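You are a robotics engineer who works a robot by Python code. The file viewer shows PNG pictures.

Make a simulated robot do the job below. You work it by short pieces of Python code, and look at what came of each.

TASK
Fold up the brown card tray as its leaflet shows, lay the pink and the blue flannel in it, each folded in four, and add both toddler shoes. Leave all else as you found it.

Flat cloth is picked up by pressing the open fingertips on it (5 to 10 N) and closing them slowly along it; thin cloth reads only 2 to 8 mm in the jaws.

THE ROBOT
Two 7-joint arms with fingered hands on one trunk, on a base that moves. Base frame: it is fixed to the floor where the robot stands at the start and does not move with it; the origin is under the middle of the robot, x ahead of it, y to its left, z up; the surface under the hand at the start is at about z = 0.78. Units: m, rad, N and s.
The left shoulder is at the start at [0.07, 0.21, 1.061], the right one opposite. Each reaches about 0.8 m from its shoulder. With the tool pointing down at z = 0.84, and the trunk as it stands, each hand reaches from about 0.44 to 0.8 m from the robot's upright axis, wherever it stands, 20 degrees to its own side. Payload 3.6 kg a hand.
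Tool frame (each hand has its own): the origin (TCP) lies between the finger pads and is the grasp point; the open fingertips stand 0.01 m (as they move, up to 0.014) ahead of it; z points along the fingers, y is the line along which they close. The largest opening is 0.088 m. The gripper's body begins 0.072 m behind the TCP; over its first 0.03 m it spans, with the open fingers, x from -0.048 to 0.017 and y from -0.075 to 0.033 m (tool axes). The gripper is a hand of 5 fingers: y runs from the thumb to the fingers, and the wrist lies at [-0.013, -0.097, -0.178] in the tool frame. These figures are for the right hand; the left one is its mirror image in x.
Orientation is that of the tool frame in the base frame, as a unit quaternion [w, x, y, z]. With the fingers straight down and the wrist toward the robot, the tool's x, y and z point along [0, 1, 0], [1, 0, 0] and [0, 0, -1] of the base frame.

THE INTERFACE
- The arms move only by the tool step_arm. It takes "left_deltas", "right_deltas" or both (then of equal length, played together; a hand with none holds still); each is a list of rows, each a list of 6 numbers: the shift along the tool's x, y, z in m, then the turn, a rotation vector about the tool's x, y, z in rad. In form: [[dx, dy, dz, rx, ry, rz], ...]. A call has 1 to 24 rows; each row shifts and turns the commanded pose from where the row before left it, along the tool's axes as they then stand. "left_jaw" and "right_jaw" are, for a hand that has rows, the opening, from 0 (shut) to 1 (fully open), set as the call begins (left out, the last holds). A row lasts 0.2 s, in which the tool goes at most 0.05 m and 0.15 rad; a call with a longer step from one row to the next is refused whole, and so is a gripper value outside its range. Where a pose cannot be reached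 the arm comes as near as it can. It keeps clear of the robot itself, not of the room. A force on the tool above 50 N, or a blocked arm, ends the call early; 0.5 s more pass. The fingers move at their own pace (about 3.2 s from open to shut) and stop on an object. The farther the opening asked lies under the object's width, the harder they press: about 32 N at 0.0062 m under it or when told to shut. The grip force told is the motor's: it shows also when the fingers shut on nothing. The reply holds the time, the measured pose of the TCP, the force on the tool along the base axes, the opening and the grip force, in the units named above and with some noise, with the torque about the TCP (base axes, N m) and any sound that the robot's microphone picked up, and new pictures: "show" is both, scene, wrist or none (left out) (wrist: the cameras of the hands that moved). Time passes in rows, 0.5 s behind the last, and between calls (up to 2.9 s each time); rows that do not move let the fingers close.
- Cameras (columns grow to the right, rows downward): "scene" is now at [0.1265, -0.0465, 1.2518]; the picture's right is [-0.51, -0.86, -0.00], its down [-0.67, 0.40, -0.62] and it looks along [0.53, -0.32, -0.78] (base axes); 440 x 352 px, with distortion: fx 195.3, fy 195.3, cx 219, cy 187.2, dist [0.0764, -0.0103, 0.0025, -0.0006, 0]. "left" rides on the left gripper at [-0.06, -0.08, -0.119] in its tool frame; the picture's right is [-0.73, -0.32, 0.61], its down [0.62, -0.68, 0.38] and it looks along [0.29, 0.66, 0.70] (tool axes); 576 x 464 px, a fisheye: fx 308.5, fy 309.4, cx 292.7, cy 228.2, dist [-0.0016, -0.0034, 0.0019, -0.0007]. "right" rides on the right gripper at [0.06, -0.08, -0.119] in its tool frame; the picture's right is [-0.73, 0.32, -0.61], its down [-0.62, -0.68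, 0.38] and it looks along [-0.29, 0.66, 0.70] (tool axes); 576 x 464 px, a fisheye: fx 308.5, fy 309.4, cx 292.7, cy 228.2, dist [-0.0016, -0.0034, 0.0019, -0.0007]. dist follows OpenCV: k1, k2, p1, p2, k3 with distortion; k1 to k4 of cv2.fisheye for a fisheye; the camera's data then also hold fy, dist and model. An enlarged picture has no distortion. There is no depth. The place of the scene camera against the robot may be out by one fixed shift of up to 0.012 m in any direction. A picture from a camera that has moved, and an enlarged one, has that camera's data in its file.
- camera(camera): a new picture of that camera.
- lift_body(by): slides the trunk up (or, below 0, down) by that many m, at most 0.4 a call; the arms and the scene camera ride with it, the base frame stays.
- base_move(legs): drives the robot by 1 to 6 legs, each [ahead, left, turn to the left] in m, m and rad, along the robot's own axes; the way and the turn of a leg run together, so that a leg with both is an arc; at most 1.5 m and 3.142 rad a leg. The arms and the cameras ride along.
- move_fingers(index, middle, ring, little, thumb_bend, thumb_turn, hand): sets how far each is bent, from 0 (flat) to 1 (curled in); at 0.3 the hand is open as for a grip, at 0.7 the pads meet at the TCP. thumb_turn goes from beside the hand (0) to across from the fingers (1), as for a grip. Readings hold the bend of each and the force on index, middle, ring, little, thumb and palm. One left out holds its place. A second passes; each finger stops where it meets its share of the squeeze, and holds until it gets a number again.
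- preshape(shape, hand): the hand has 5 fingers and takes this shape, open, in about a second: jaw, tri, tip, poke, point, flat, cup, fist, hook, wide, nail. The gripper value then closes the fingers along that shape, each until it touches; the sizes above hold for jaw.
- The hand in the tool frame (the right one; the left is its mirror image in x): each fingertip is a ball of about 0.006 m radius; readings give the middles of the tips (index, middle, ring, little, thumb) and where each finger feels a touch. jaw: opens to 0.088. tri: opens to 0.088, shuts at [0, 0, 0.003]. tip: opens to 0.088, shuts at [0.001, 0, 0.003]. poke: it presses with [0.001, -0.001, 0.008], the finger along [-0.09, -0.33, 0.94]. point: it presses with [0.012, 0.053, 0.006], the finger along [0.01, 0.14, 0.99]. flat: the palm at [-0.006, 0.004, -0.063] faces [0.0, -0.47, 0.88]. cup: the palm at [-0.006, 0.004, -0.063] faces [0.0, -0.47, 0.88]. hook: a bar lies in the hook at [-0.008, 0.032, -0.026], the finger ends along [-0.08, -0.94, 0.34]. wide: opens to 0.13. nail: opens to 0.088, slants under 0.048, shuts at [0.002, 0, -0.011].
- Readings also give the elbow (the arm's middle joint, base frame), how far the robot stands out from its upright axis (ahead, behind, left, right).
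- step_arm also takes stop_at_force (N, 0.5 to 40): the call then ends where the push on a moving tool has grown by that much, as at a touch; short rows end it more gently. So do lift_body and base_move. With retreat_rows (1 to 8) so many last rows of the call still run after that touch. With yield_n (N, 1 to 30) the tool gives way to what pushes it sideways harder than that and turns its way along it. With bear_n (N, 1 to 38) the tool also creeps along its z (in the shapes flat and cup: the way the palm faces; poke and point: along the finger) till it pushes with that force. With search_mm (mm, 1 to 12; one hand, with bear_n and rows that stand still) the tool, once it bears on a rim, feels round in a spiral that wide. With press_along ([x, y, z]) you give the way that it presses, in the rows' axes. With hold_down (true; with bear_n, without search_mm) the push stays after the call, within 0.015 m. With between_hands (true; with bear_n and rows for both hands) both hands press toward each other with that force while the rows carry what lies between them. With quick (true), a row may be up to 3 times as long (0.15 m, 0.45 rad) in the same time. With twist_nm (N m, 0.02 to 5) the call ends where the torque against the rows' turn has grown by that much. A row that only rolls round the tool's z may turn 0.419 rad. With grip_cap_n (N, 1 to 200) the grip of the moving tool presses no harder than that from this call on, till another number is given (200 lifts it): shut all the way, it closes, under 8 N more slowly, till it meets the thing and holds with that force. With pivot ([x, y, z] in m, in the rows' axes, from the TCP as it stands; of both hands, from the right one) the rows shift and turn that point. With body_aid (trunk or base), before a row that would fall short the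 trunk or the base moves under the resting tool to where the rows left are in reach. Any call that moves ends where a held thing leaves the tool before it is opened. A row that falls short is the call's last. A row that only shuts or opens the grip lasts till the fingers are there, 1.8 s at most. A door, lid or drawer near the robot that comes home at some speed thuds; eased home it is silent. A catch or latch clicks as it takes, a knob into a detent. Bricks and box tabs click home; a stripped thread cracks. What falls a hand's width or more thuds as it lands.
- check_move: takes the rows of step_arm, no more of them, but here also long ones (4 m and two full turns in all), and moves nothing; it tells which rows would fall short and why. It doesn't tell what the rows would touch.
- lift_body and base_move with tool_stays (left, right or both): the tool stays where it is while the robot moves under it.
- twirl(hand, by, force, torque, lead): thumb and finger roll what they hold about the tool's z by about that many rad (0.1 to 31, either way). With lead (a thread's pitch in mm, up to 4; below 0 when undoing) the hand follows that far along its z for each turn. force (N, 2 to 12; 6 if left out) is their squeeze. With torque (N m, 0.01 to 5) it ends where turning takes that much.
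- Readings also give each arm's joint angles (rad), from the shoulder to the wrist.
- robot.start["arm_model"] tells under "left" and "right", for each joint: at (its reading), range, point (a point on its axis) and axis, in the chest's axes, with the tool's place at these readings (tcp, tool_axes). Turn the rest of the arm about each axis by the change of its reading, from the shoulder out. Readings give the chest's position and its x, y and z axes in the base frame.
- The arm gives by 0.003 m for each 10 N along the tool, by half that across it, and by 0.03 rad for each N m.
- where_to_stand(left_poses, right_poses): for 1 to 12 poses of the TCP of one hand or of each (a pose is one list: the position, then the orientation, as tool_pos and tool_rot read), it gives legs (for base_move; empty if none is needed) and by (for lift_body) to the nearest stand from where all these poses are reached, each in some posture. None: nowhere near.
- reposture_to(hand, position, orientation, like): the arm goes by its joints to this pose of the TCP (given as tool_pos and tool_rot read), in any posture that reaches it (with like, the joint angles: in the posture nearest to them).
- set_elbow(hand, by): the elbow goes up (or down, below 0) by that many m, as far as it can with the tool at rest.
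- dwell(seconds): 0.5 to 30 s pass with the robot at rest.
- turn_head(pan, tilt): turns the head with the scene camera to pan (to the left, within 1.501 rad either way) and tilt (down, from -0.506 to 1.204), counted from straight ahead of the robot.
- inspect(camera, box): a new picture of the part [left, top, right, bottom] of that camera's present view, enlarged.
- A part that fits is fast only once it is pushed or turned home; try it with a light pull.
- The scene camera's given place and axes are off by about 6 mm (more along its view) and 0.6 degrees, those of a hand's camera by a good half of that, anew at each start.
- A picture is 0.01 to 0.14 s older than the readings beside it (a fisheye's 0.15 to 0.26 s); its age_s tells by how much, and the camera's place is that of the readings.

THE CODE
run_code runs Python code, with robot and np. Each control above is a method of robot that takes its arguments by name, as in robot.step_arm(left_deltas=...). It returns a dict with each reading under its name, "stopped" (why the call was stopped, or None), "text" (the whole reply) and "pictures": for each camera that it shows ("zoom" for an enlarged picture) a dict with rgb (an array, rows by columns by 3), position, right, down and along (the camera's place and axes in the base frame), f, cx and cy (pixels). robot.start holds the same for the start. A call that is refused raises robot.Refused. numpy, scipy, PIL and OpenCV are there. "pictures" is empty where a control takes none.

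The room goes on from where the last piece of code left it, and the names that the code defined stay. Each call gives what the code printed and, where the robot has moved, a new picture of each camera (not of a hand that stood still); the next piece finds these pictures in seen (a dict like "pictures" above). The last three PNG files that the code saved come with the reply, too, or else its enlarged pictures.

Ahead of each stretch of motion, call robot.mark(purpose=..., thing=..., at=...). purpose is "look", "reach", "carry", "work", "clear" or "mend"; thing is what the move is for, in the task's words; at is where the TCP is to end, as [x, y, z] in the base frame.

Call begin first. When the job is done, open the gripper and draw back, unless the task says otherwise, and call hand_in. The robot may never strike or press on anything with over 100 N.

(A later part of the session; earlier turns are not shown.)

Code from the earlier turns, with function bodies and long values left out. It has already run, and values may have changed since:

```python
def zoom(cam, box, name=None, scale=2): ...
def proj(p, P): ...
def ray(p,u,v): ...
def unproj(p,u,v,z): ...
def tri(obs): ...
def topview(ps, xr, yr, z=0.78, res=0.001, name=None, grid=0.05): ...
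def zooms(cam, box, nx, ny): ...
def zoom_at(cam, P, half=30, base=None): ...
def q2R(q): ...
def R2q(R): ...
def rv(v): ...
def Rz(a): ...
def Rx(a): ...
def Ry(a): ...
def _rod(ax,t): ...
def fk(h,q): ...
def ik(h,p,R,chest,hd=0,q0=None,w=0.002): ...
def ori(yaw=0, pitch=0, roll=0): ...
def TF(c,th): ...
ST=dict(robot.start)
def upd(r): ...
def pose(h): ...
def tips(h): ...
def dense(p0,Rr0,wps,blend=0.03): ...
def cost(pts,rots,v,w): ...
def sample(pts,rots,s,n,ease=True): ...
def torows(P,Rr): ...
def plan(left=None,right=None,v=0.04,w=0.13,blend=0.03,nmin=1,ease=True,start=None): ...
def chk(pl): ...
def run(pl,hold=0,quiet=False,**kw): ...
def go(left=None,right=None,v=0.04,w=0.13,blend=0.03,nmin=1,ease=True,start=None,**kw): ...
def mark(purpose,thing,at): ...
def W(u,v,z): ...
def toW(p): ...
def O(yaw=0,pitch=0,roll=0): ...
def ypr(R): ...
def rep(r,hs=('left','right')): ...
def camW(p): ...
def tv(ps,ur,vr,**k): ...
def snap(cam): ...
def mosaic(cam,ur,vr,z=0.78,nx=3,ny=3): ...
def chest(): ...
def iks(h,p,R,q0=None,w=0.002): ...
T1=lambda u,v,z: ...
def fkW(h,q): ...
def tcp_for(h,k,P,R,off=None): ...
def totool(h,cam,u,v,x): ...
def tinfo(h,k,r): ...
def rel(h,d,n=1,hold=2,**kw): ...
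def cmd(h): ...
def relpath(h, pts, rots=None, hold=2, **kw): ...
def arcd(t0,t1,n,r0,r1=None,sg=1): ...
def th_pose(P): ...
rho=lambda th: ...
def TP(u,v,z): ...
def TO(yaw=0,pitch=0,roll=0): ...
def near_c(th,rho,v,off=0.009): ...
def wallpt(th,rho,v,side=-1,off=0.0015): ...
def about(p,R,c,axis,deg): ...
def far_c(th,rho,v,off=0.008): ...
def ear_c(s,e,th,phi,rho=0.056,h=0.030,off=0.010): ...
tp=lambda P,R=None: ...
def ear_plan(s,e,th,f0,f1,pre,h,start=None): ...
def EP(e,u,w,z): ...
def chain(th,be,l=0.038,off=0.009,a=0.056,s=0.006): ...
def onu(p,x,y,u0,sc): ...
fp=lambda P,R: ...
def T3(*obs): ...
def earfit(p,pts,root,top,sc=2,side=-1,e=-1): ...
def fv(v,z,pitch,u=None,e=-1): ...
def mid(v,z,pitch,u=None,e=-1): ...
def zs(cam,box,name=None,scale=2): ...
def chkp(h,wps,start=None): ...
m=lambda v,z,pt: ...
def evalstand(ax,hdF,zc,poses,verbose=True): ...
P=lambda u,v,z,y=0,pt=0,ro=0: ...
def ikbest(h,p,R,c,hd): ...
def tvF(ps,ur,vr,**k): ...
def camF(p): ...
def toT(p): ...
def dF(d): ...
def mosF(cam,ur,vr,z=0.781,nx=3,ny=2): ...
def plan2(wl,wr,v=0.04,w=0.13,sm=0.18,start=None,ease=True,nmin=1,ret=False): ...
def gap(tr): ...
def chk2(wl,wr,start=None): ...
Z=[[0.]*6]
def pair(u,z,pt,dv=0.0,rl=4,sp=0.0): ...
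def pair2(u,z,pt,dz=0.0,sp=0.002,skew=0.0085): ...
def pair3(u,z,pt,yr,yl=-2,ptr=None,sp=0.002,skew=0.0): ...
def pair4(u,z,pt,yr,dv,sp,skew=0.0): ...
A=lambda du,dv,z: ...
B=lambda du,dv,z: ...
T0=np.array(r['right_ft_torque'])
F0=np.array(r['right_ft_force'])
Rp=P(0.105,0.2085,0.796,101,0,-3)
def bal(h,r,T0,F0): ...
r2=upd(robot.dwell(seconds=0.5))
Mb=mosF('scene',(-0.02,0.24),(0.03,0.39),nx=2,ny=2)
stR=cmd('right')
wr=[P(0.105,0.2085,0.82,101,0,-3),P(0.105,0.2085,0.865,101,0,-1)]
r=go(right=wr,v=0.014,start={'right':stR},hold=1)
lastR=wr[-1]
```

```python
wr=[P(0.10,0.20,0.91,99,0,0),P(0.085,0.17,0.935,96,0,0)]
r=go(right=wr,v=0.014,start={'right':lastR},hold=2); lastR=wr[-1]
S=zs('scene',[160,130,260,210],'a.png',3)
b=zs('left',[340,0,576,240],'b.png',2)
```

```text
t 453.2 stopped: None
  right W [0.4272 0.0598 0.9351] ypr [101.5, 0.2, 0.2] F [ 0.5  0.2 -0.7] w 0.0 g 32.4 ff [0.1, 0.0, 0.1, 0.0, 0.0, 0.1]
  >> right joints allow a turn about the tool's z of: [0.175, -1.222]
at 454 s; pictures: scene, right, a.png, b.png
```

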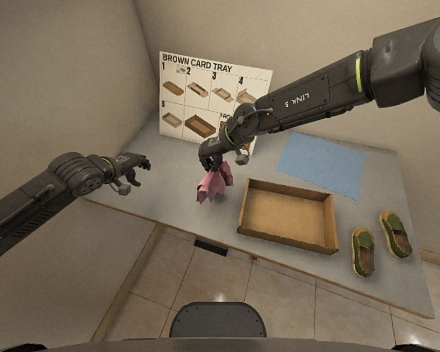

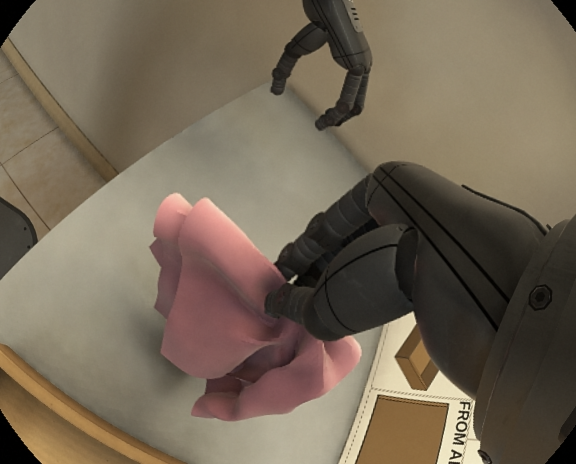

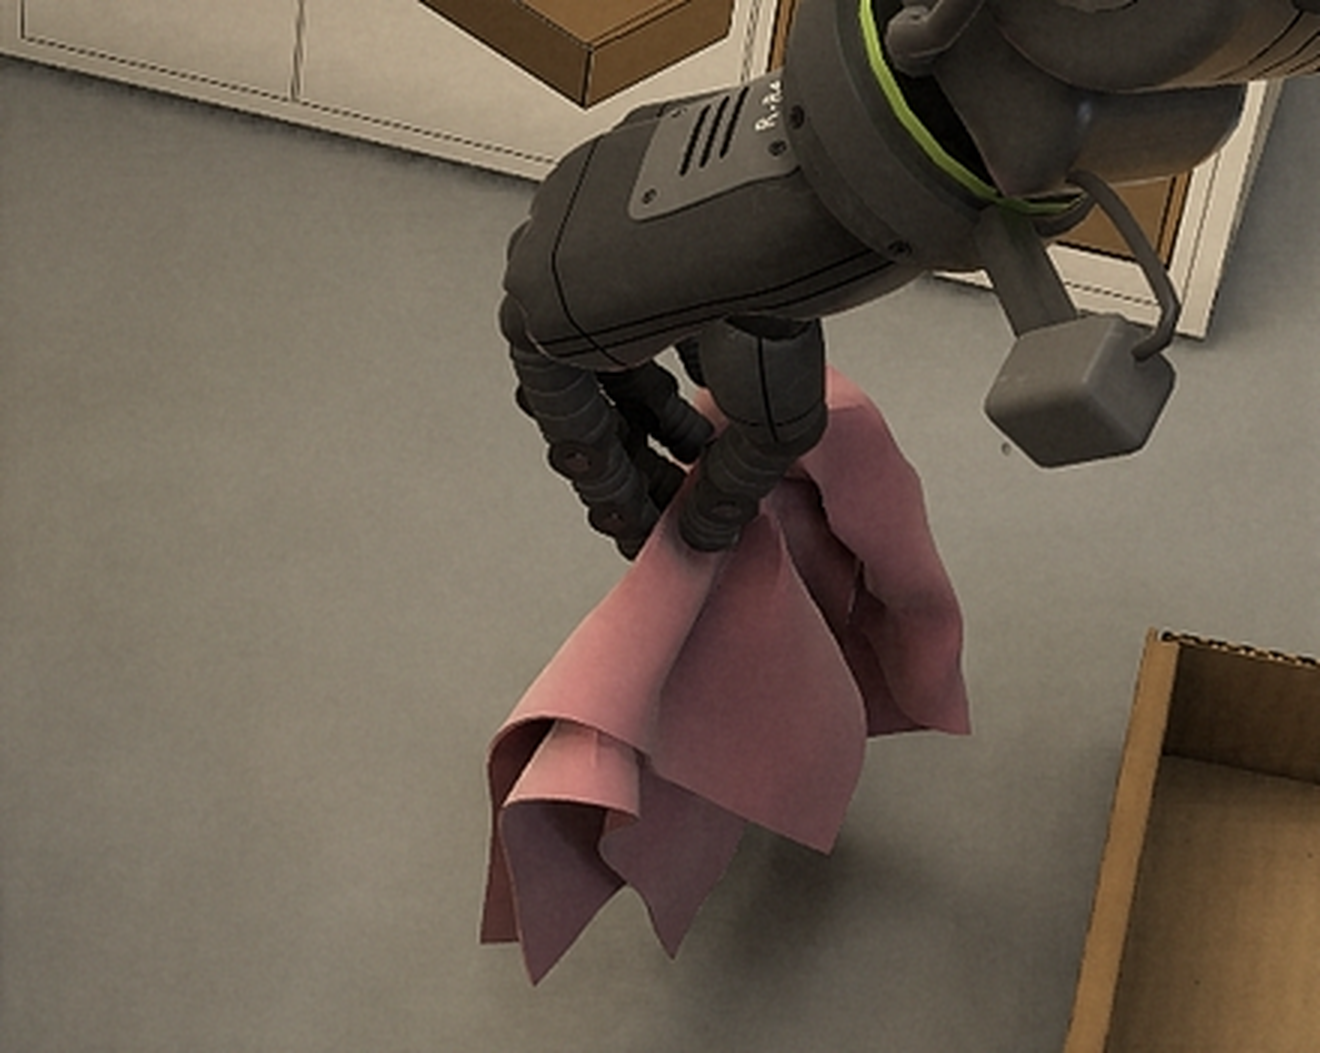

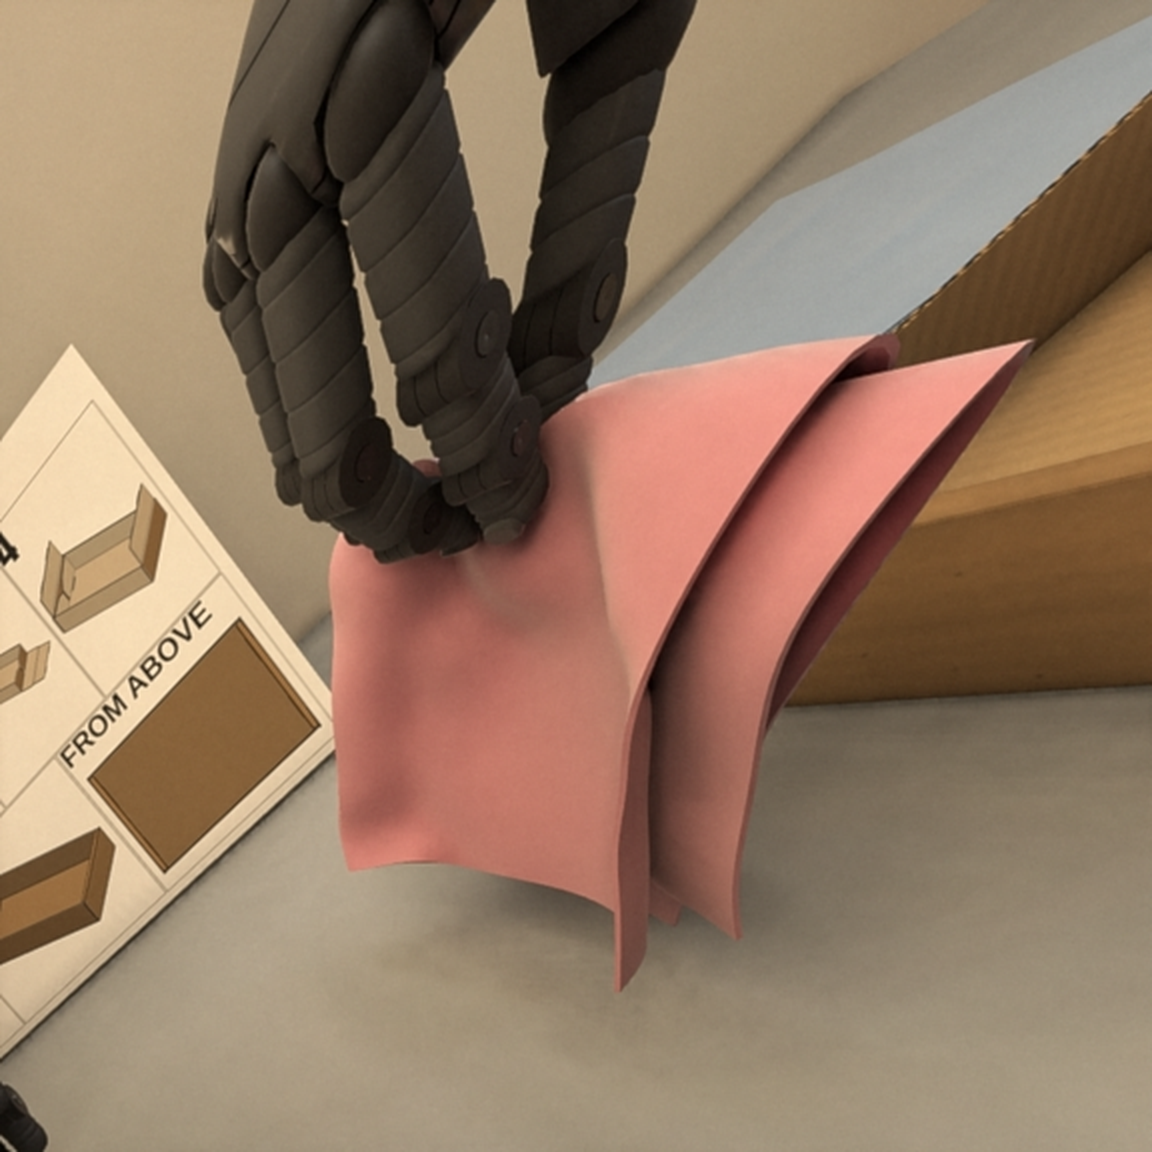

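```python
Rc=seen['right']
print('TR',T3((S,831/3,853/3),(Rc,161,353)))
print('BR',T3((S,672/3,957/3),(Rc,156,307)),T3((S,672/3,957/3),(b,674/2,926/2)))
print('BL',T3((S,535/3,985/3),(b,738/2,938/2)))
print('TL',T3((S,481/3,942/3),(b,620/2,991/2)))
print('FR',T3((S,970/3,734/3),(Rc,193,415)))
print('ridge near outer',T3((S,540/3,718/3),(b,885/2,338/2),(Rc,203,199)),'inner',T3((S,560/3,800/3),(b,1030/2,342/2),(Rc,172,194)))
print('ridge far',T3((S,835/3,372/3),(Rc,356,345)))
c=zs('right',[130,170,390,440],'c.png',2)
```

```text
TR (array([0.0734, 0.126 , 0.8257]), array([0.1, 0.1]))
BR (array([0.0528, 0.1634, 0.7844]), array([0.4, 0.4])) (array([0.0503, 0.1622, 0.7934]), array([1.9, 1.9]))
BL (array([0.0155, 0.1849, 0.8266]), array([2.4, 2.4]))
TL (array([0.0257, 0.2044, 0.8198]), array([2., 2.]))
FR (array([0.118 , 0.1012, 0.8295]), array([0.5, 0.5]))
ridge near outer (array([0.023 , 0.1751, 0.9361]), array([3. , 2.5, 3.4])) inner (array([0.0109, 0.1687, 0.927 ]), array([2.4, 1.4, 2.2]))
ridge far (array([0.094 , 0.1344, 0.9868]), array([1.5, 1.5]))
at 454 s; pictures: c.png
```

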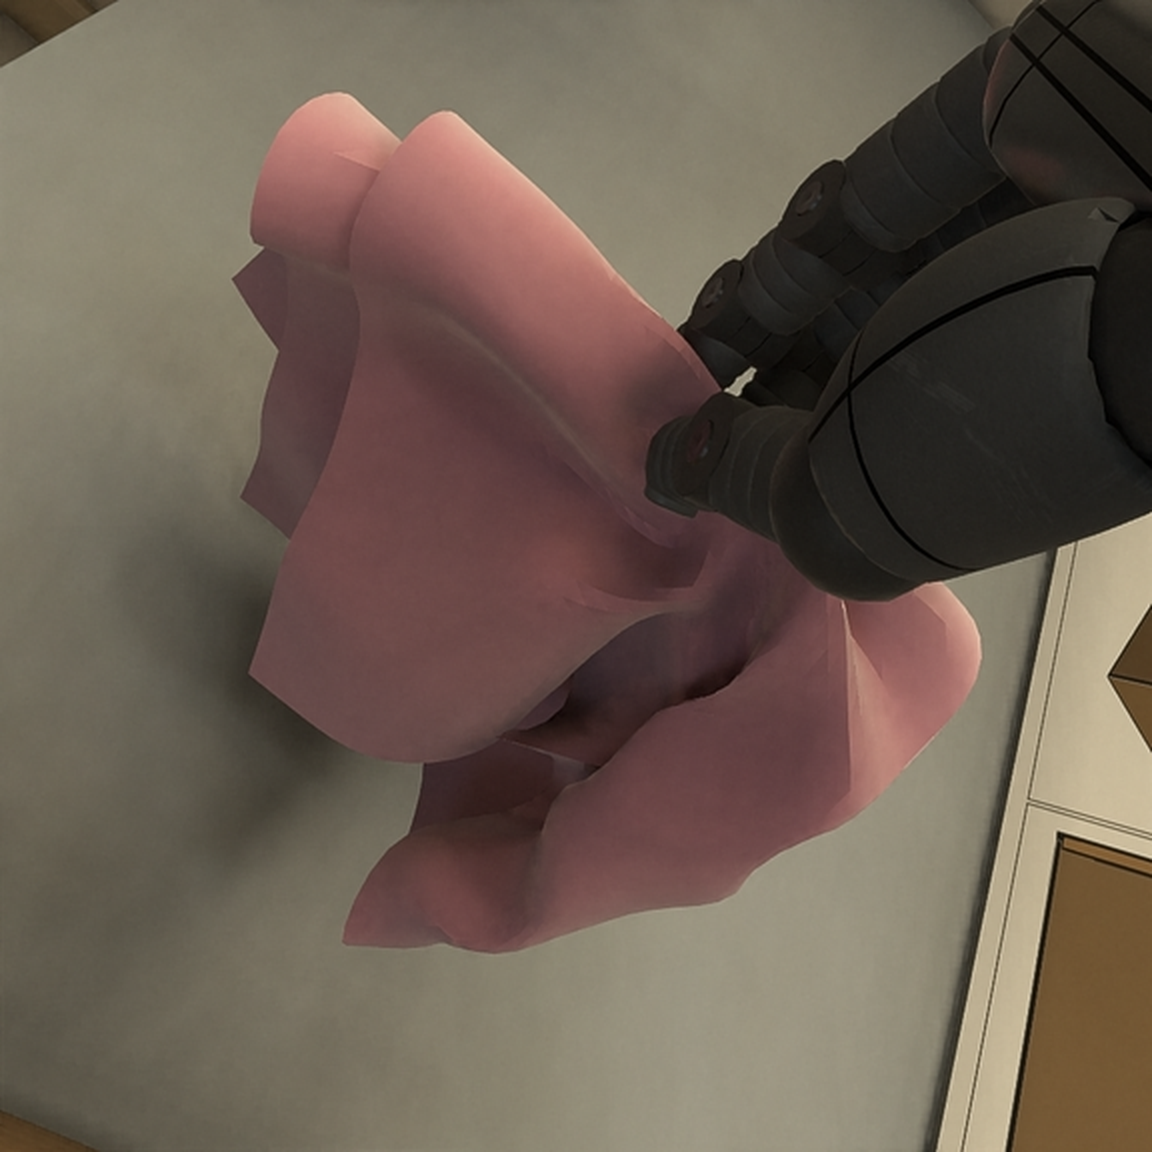

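```python
TG=dict(c=np.array([0.081,-0.082]),a=4.7)
def G(a,b,z,y=0,pt=0,ro=0):
    d=Rz(TG['a'])@np.array([a,b,0]); return P(TG['c'][0]+d[0],TG['c'][1]+d[1],z,y+TG['a'],pt,ro)
def toG(p):
    f=toT(p)-np.array([*TG['c'],0]); return f@Rz(TG['a'])
Mb=mosF('scene',(-0.08,0.26),(-0.47,0.1),nx=3,ny=2)
tvF(Mb,(-0.08,0.26),(-0.47,0.1),res=0.0005,name='a.png',z=0.836,grid=0.02)
w1=[G(0.02,0.20,0.99,90),G(0.0,0.0,0.997,90),G(0.0,-0.185,0.992,90,3),G(0,-0.187,0.932,90,5)]
w2=[G(0,-0.14,0.915,90,8),G(0,-0.09,0.885,90,11),G(0,-0.04,0.84,90,14),G(0,-0.005,0.805,90,16)]
q=chkp('right',w1+w2,start=lastR)
```

```text
every row is in reach
right
at 454 s; pictures: scene, a.png
```

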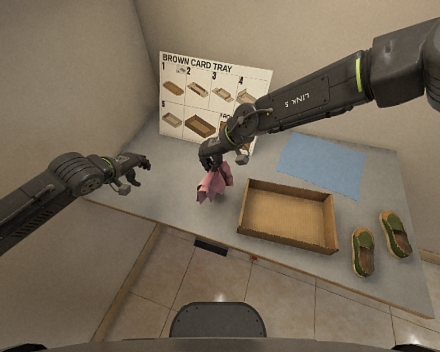

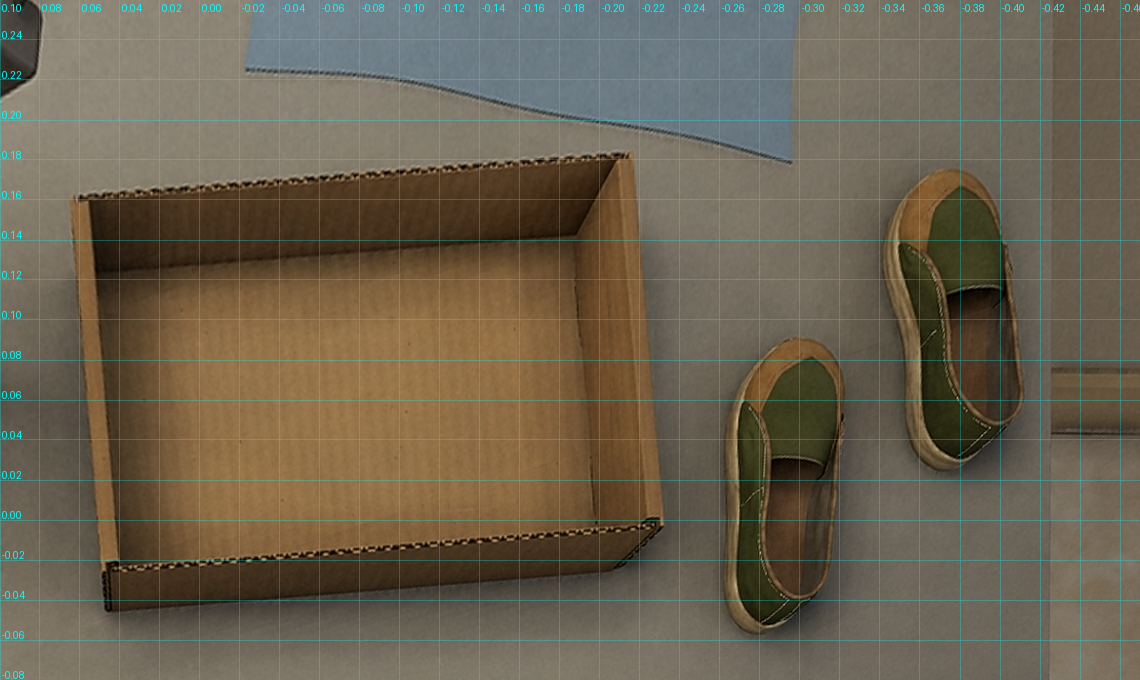

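```python
TG=dict(c=np.array([0.081,-0.084]),a=4.6)
w1=[G(0.018,0.21,0.992,90),G(0.0,0.0,0.997,90),G(0.0,-0.186,0.995,90,3),G(0,-0.187,0.935,90,5)]
mark('carry','pink flannel',G(0,-0.005,0.805)[0])
r=go(right=w1,v=0.026,blend=0.025,start={'right':lastR},hold=2); lastR=w1[-1]
S=zs('scene',[290,150,410,270],'a.png',3)
print(r['right_joint angles'])
```

```text
t 459.3 stopped: None
  right W [ 0.4815 -0.3781  0.9365] ypr [100.3, 5.2, 0.3] F [ 0.6 -0.  -0.2] w 0.0 g 31.8 ff [0.0, 0.1, 0.0, 0.0, 0.1, 0.0]
  >> right joints allow a turn about the tool's z of: [0.873, -0.873]
[1.857, 1.59, -2.133, 1.82, -1.093, 1.096, 1.848]
at 459 s; pictures: scene, right, a.png
```

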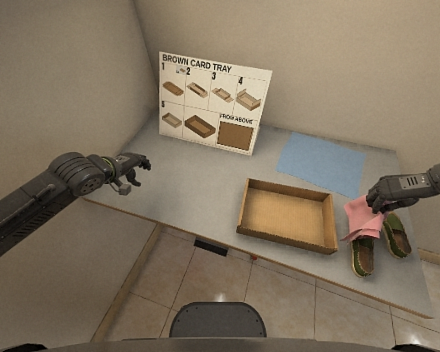

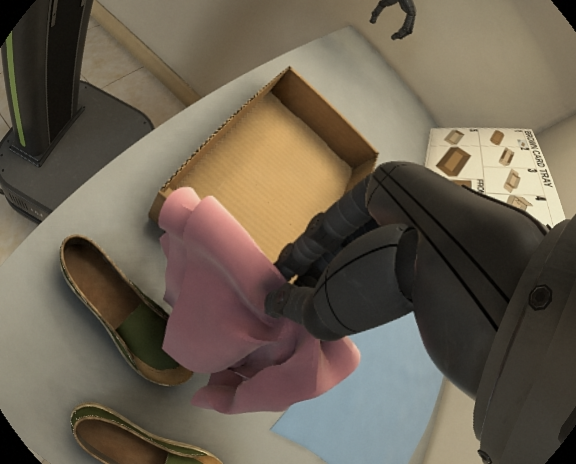

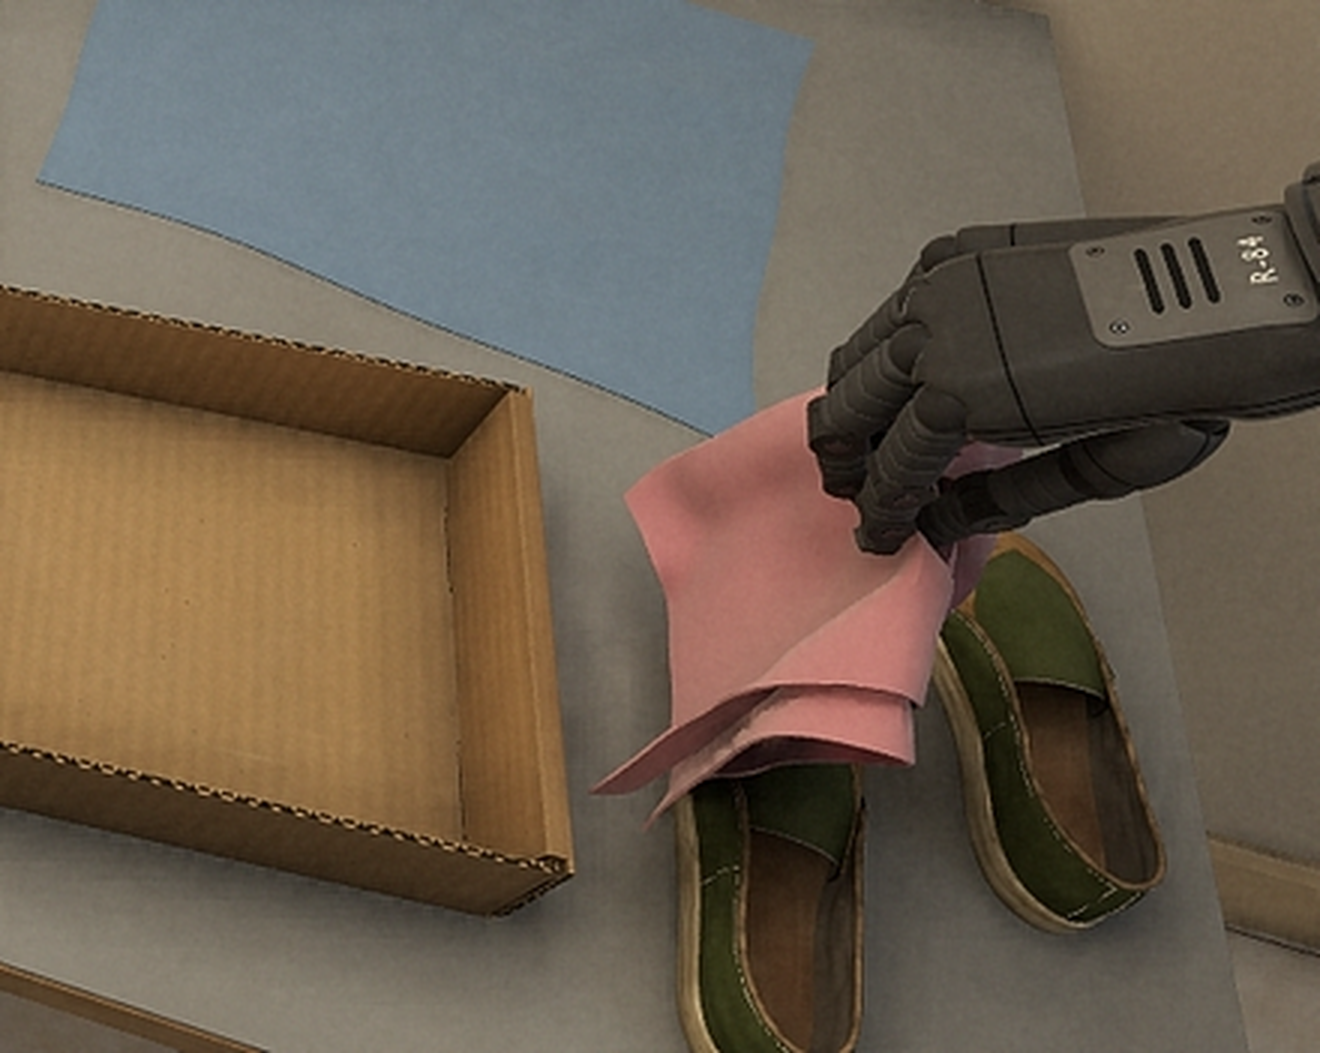

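```python
w2=[G(0,-0.178,0.917,90,6),G(0,-0.14,0.905,90,8),G(0,-0.09,0.88,90,11),G(0,-0.055,0.85,90,13)]
r=go(right=w2,v=0.012,blend=0.01,start={'right':lastR},hold=1); lastR=w2[-1]
S=zs('scene',[270,160,380,260],'a.png',3)
```

```text
t 462.8 stopped: None
  right W [ 0.4571 -0.2474  0.8513] ypr [100.4, 12.8, 0.1] F [ 1.  -0.4 -0.7] w 0.0 g 31.8 ff [0.0, 0.0, 0.0, 0.0, 0.1, 0.1]
  >> right joints allow a turn about the tool's z of: [0.349, -1.92]
at 463 s; pictures: scene, right, a.png
```

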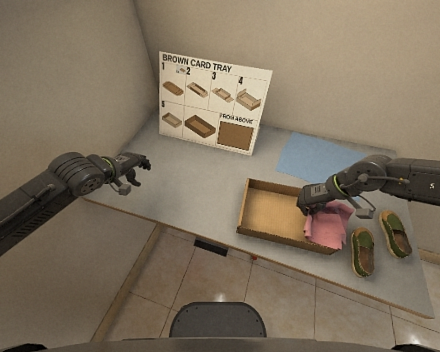

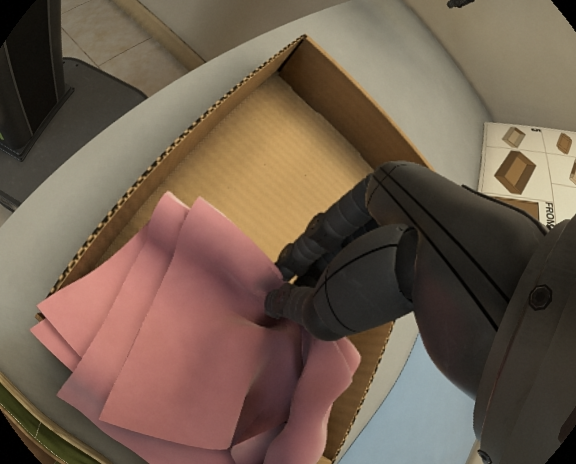

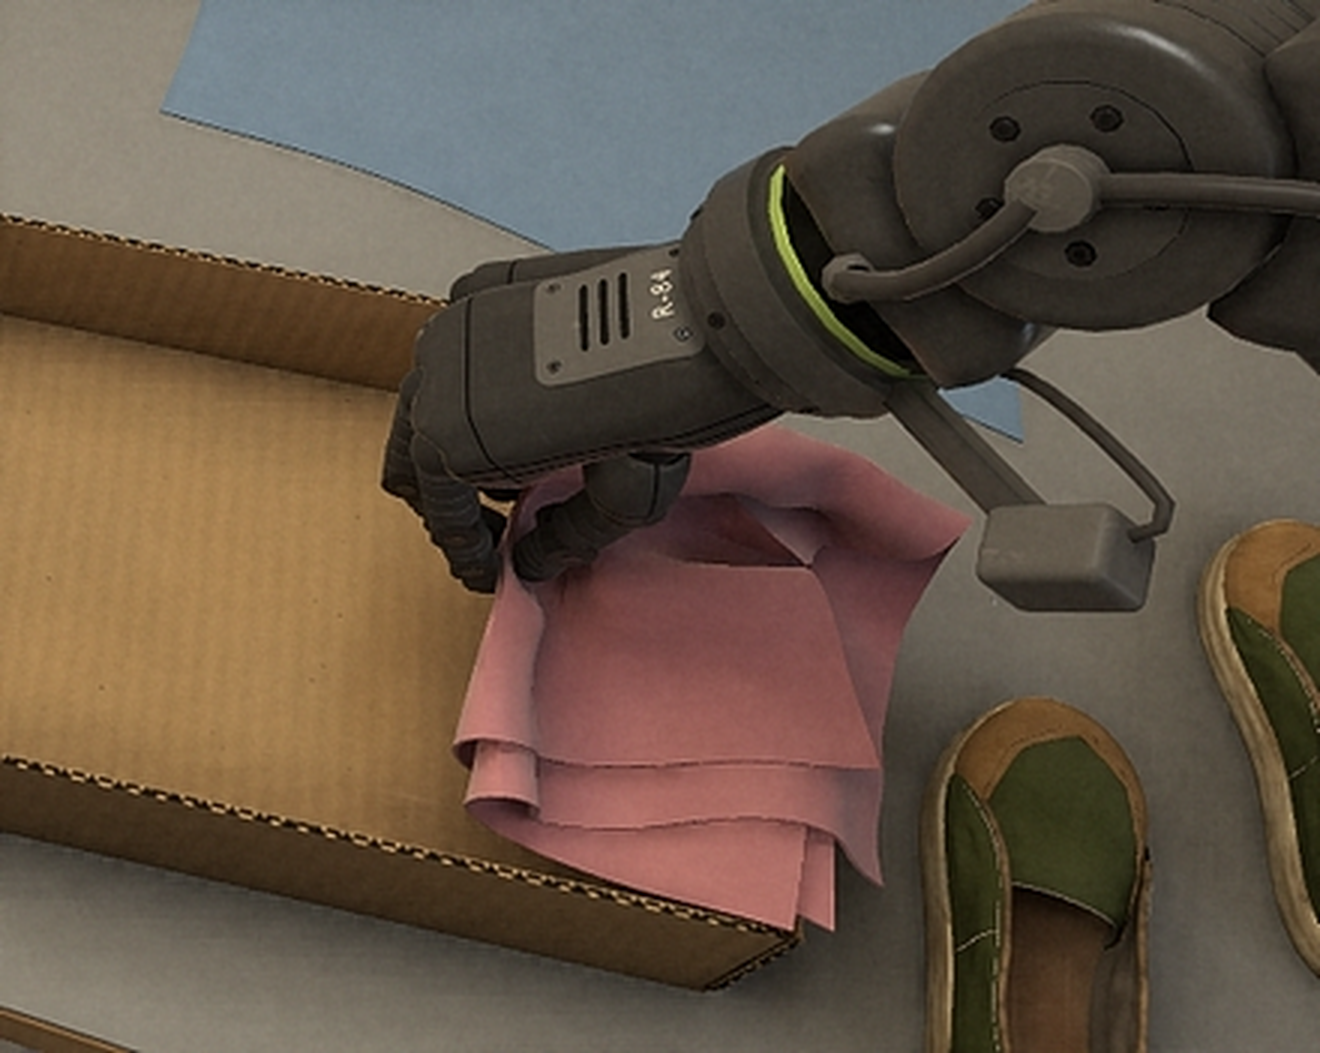

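```python
w3=[G(0.007,-0.035,0.832,88,14),G(0.010,-0.012,0.815,87,15),G(0.010,0.006,0.806,87,16)]
r=go(right=w3,v=0.011,blend=0.008,start={'right':lastR},hold=2); lastR=w3[-1]
S=zs('scene',[260,160,370,260],'a.png',3)
```

```text
t 465.3 stopped: None
  right W [ 0.4565 -0.1854  0.8073] ypr [97.3, 16.0, 0.1] F [ 1.8 -0.5 -0.5] w 0.0 g 32.1 ff [0.0, 0.0, 0.1, 0.0, 0.0, 0.0]
  >> right joints allow a turn about the tool's z of: [0.175, -1.745]
at 465 s; pictures: scene, right, a.png
```

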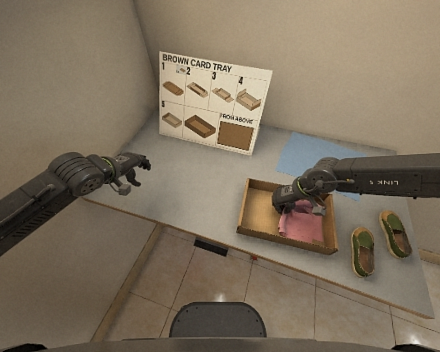

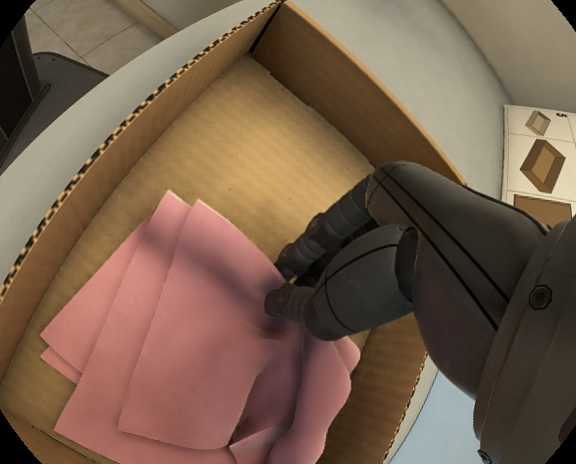

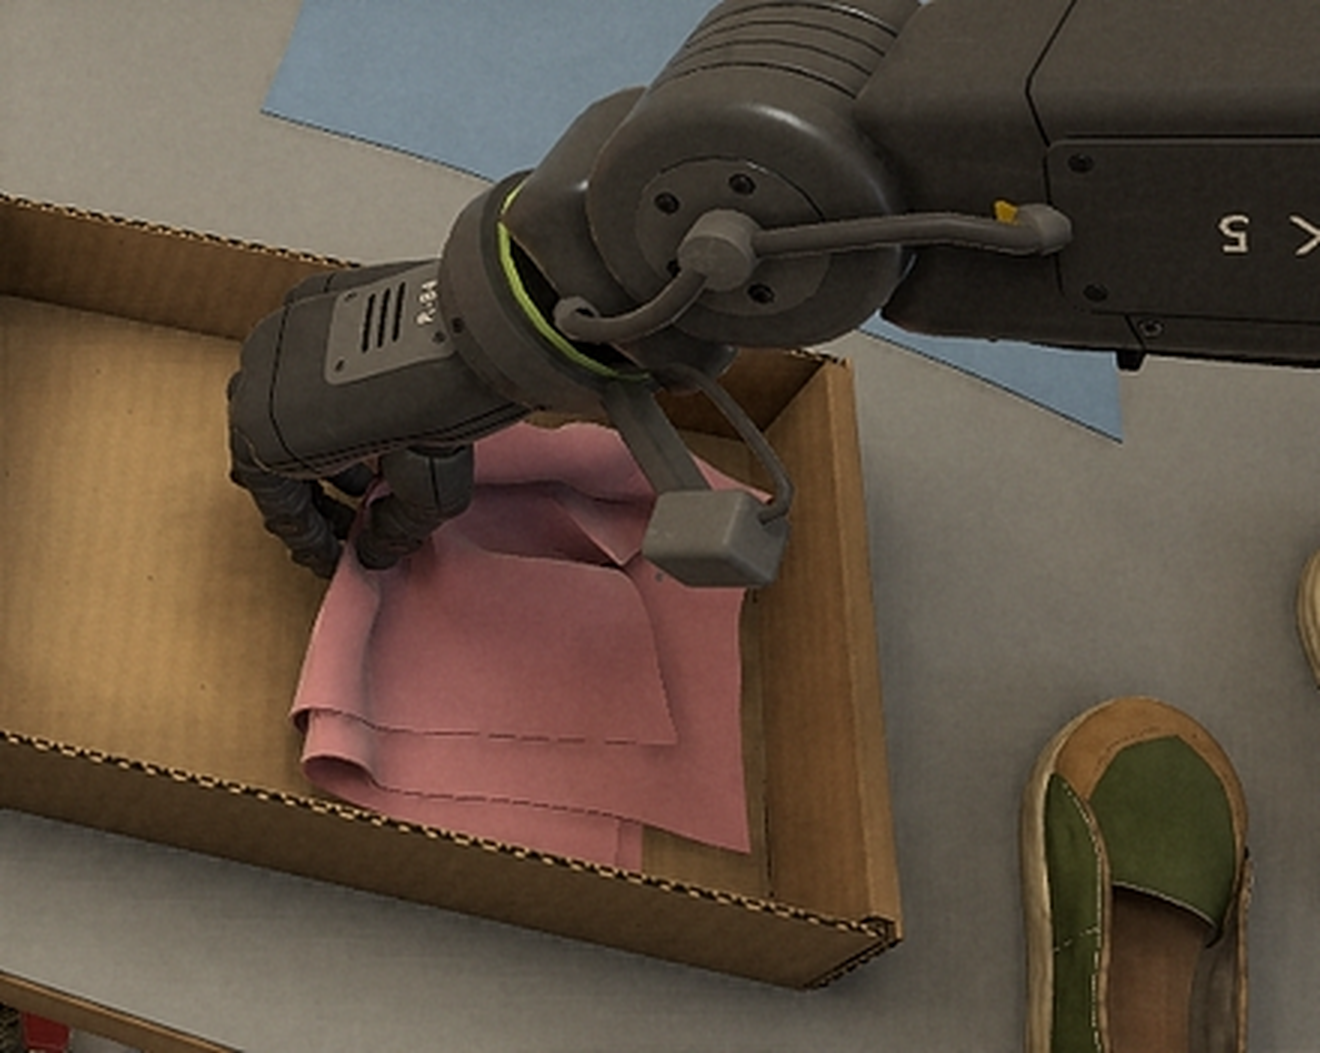

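```python
w4=[G(0.010,0.004,0.799,87,14)]
r=go(right=w4,nmin=3,start={'right':lastR},quiet=True); lastR=w4[-1]
mark('clear','pink flannel',G(0.01,0.03,0.88)[0])
w5=[G(0.010,0.004,0.802,87,12)]
r=go(right=w5,nmin=4,start={'right':lastR},right_jaw=0.35,quiet=True); lastR=w5[-1]
w6=[G(0.010,0.016,0.815,87,10),G(0.010,0.03,0.85,85,5),G(0.005,0.03,0.885,75,0)]
r=go(right=w6,v=0.016,blend=0.008,start={'right':lastR},hold=1); lastR=w6[-1]
S=zs('scene',[260,160,370,260],'a.png',3)
def camG(p):
    q=dict(p); q['position']=toG(p['position'])
    for k in ('right','down','along'): q[k]=dF(p[k])@Rz(TG['a'])
    return q
def tvG(ps,ur=(-0.11,0.11),vr=(-0.15,0.15),res=0.0003,**k):
    if isinstance(ps,dict): ps=[ps]
    return topview([camG(p) for p in ps],ur,vr,res=res,**k)
tvG(S,name='b.png',z=0.79,grid=0.02); tvG(snap('right'),name='c.png',z=0.79,grid=0.02)
```

```text
t 469.6 stopped: None
  right W [ 0.4475 -0.1634  0.8859] ypr [85.1, 0.2, 0.2] F [ 0.4 -0.2 -0.6] w 0.0317 g 0.1 ff [0.0, 0.0, 0.1, 0.1, 0.0, 0.0]
  >> right joints allow a turn about the tool's z of: [0.0, 0.0]
at 470 s; pictures: scene, right, a.png, b.png, c.png
```

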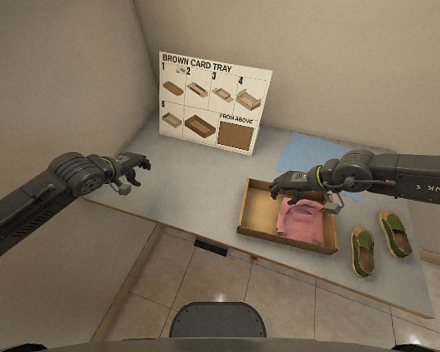

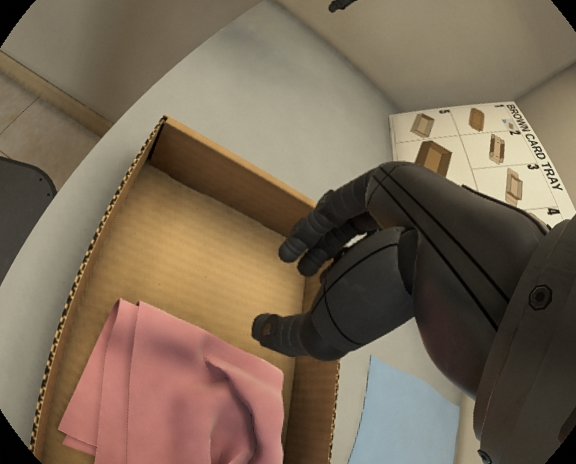

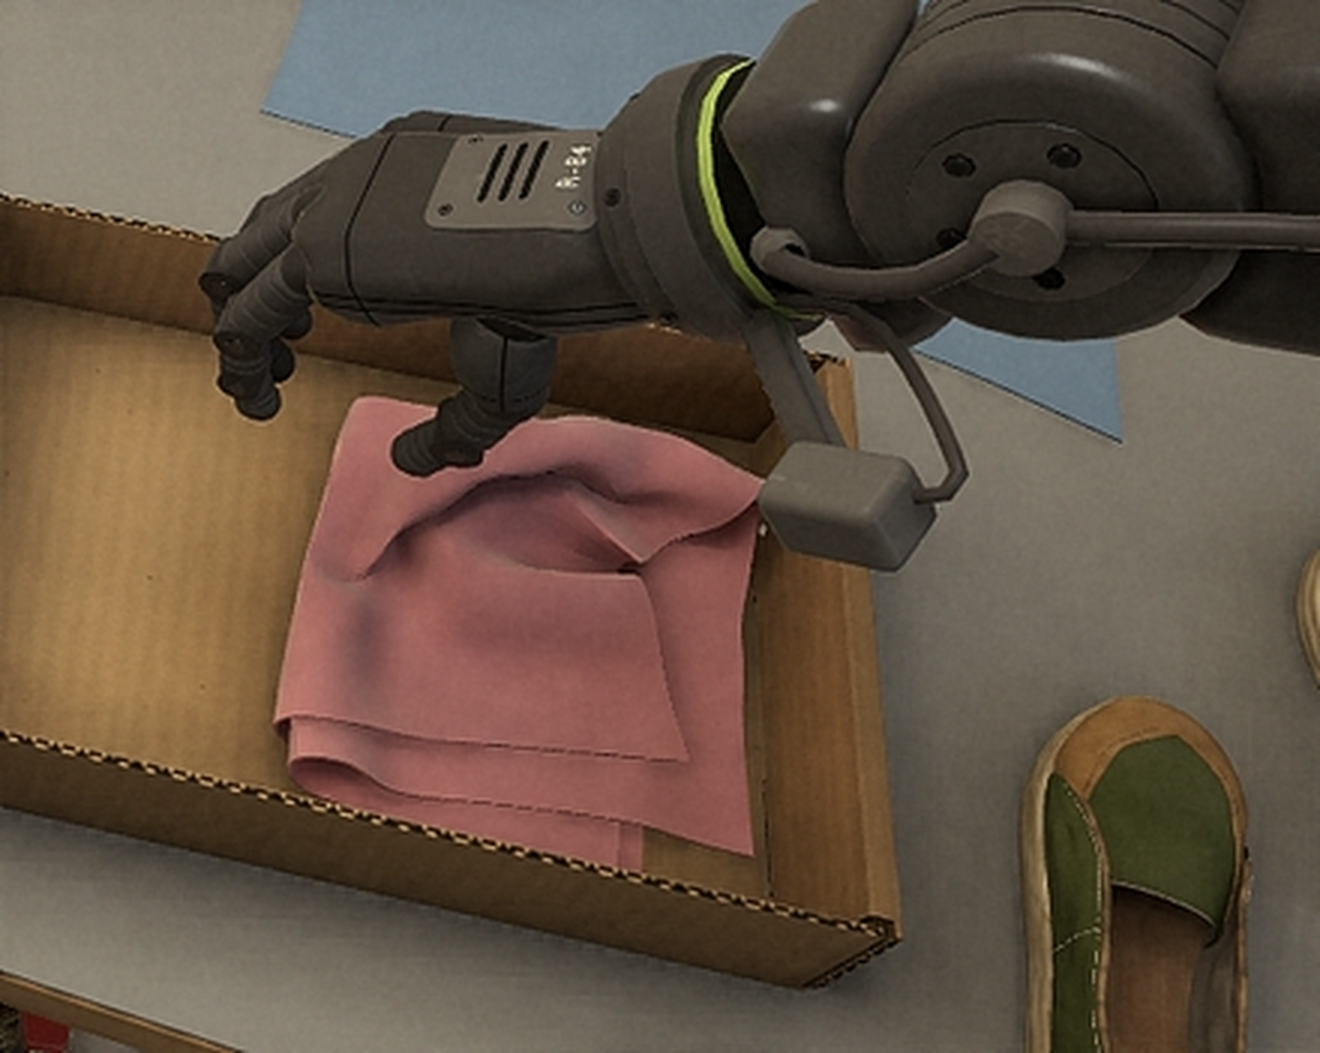

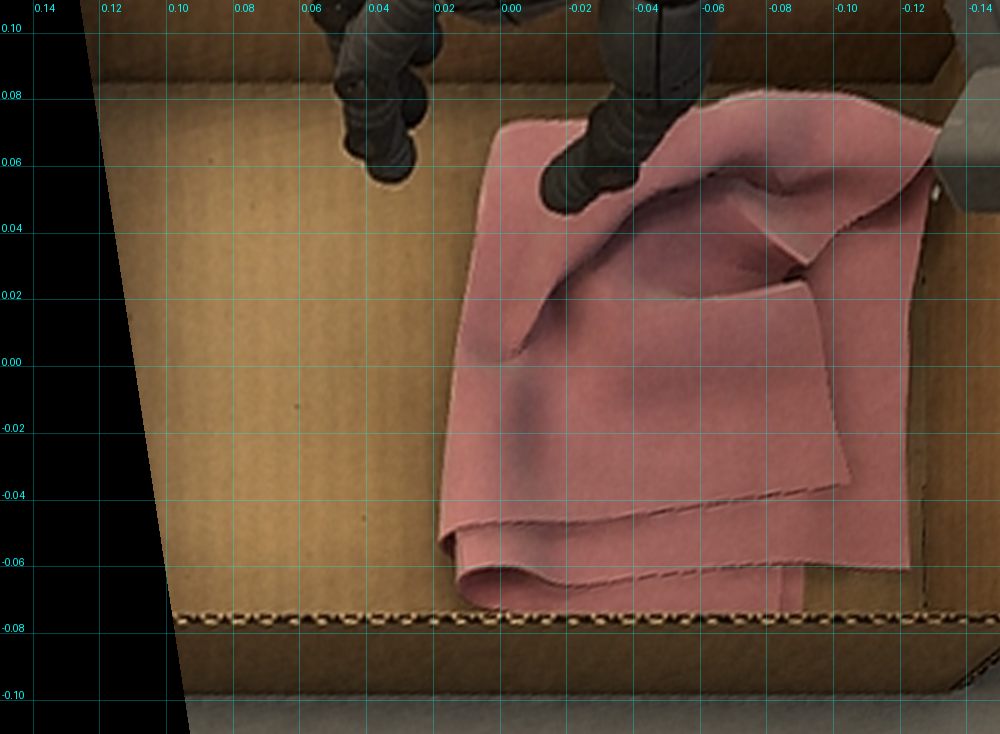

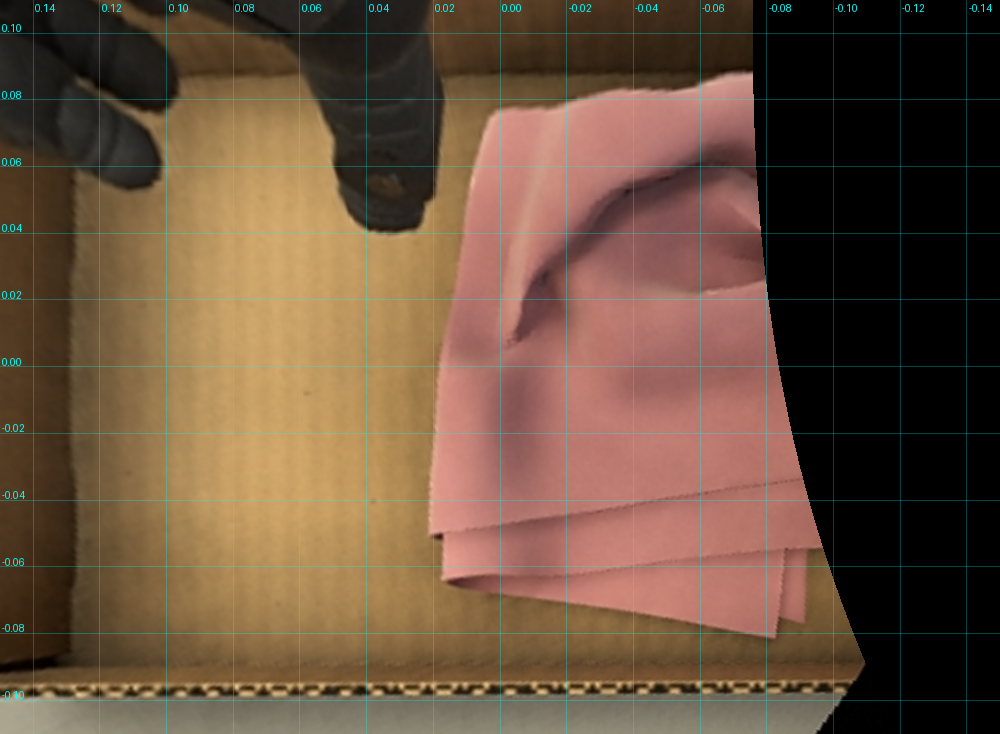

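```python
w7=[G(0.02,-0.03,0.885,35,0),G(0.030,-0.072,0.85,4,0,-2),G(0.030,-0.072,0.80,4,0,-2)]
q=chkp('right',w7,start=lastR)
if 'every row' in q['text']:
    mark('work','pink flannel',w7[-1][0])
    r=go(right=w7,v=0.024,w=0.14,blend=0.012,start={'right':lastR},right_jaw=0.62,hold=1); lastR=w7[-1]
    T0=np.array(r['right_ft_torque']); F0=np.array(r['right_ft_force'])
    r=run({'right':Z*7},bear_n=5); bal('right',r,T0,F0); print(np.round(toG(tips('right')),3))
    S=zs('scene',[260,160,370,260],'a.png',3)
```

```text
right hand would fall short: row 1, 2, 3 (row 1: joint 6, 7 at its end (1 is at the shoulder); short by 0.01 m and 0.122 rad; another posture of the arm reaches the last pose; with body_aid the robot looks for a place from which the rows are in reach)
right
at 470 s; pictures: scene
```

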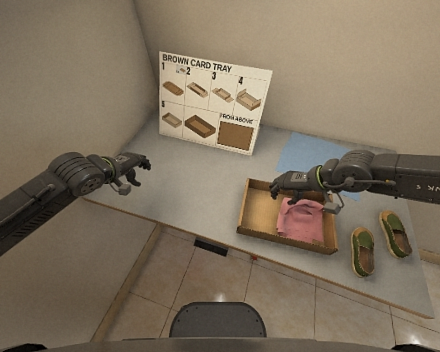

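```python
print(ST['right_joint angles'],toT(np.array(ST['right_elbow'])))
for pt,y1,z1 in ((-30,70,0.90),(-50,70,0.90),(-60,60,0.90),(-45,45,0.9),(-60,85,0.9)):
    w=[G(0.01,-0.0,z1,y1,pt),G(0.02,-0.04,z1,30,pt/2),G(0.030,-0.072,0.85,4,0,-2),G(0.030,-0.072,0.80,4,0,-2)]
    print(pt,y1,end=' '); q=chkp('right',w,start=lastR)
Sb=zs('scene',[150,225,300,345],'a.png',3)
```

```text
[1.581, 1.117, -2.087, 2.026, -1.667, 0.478, 2.936] [-0.0248 -0.3921  1.199 ]
-30 70 every row is in reach
right 
-50 70 every row is in reach
right 
-60 60 every row is in reach
right 
-45 45 every row is in reach
right 
-60 85 every row is in reach
right
at 470 s; pictures: scene, a.png
```

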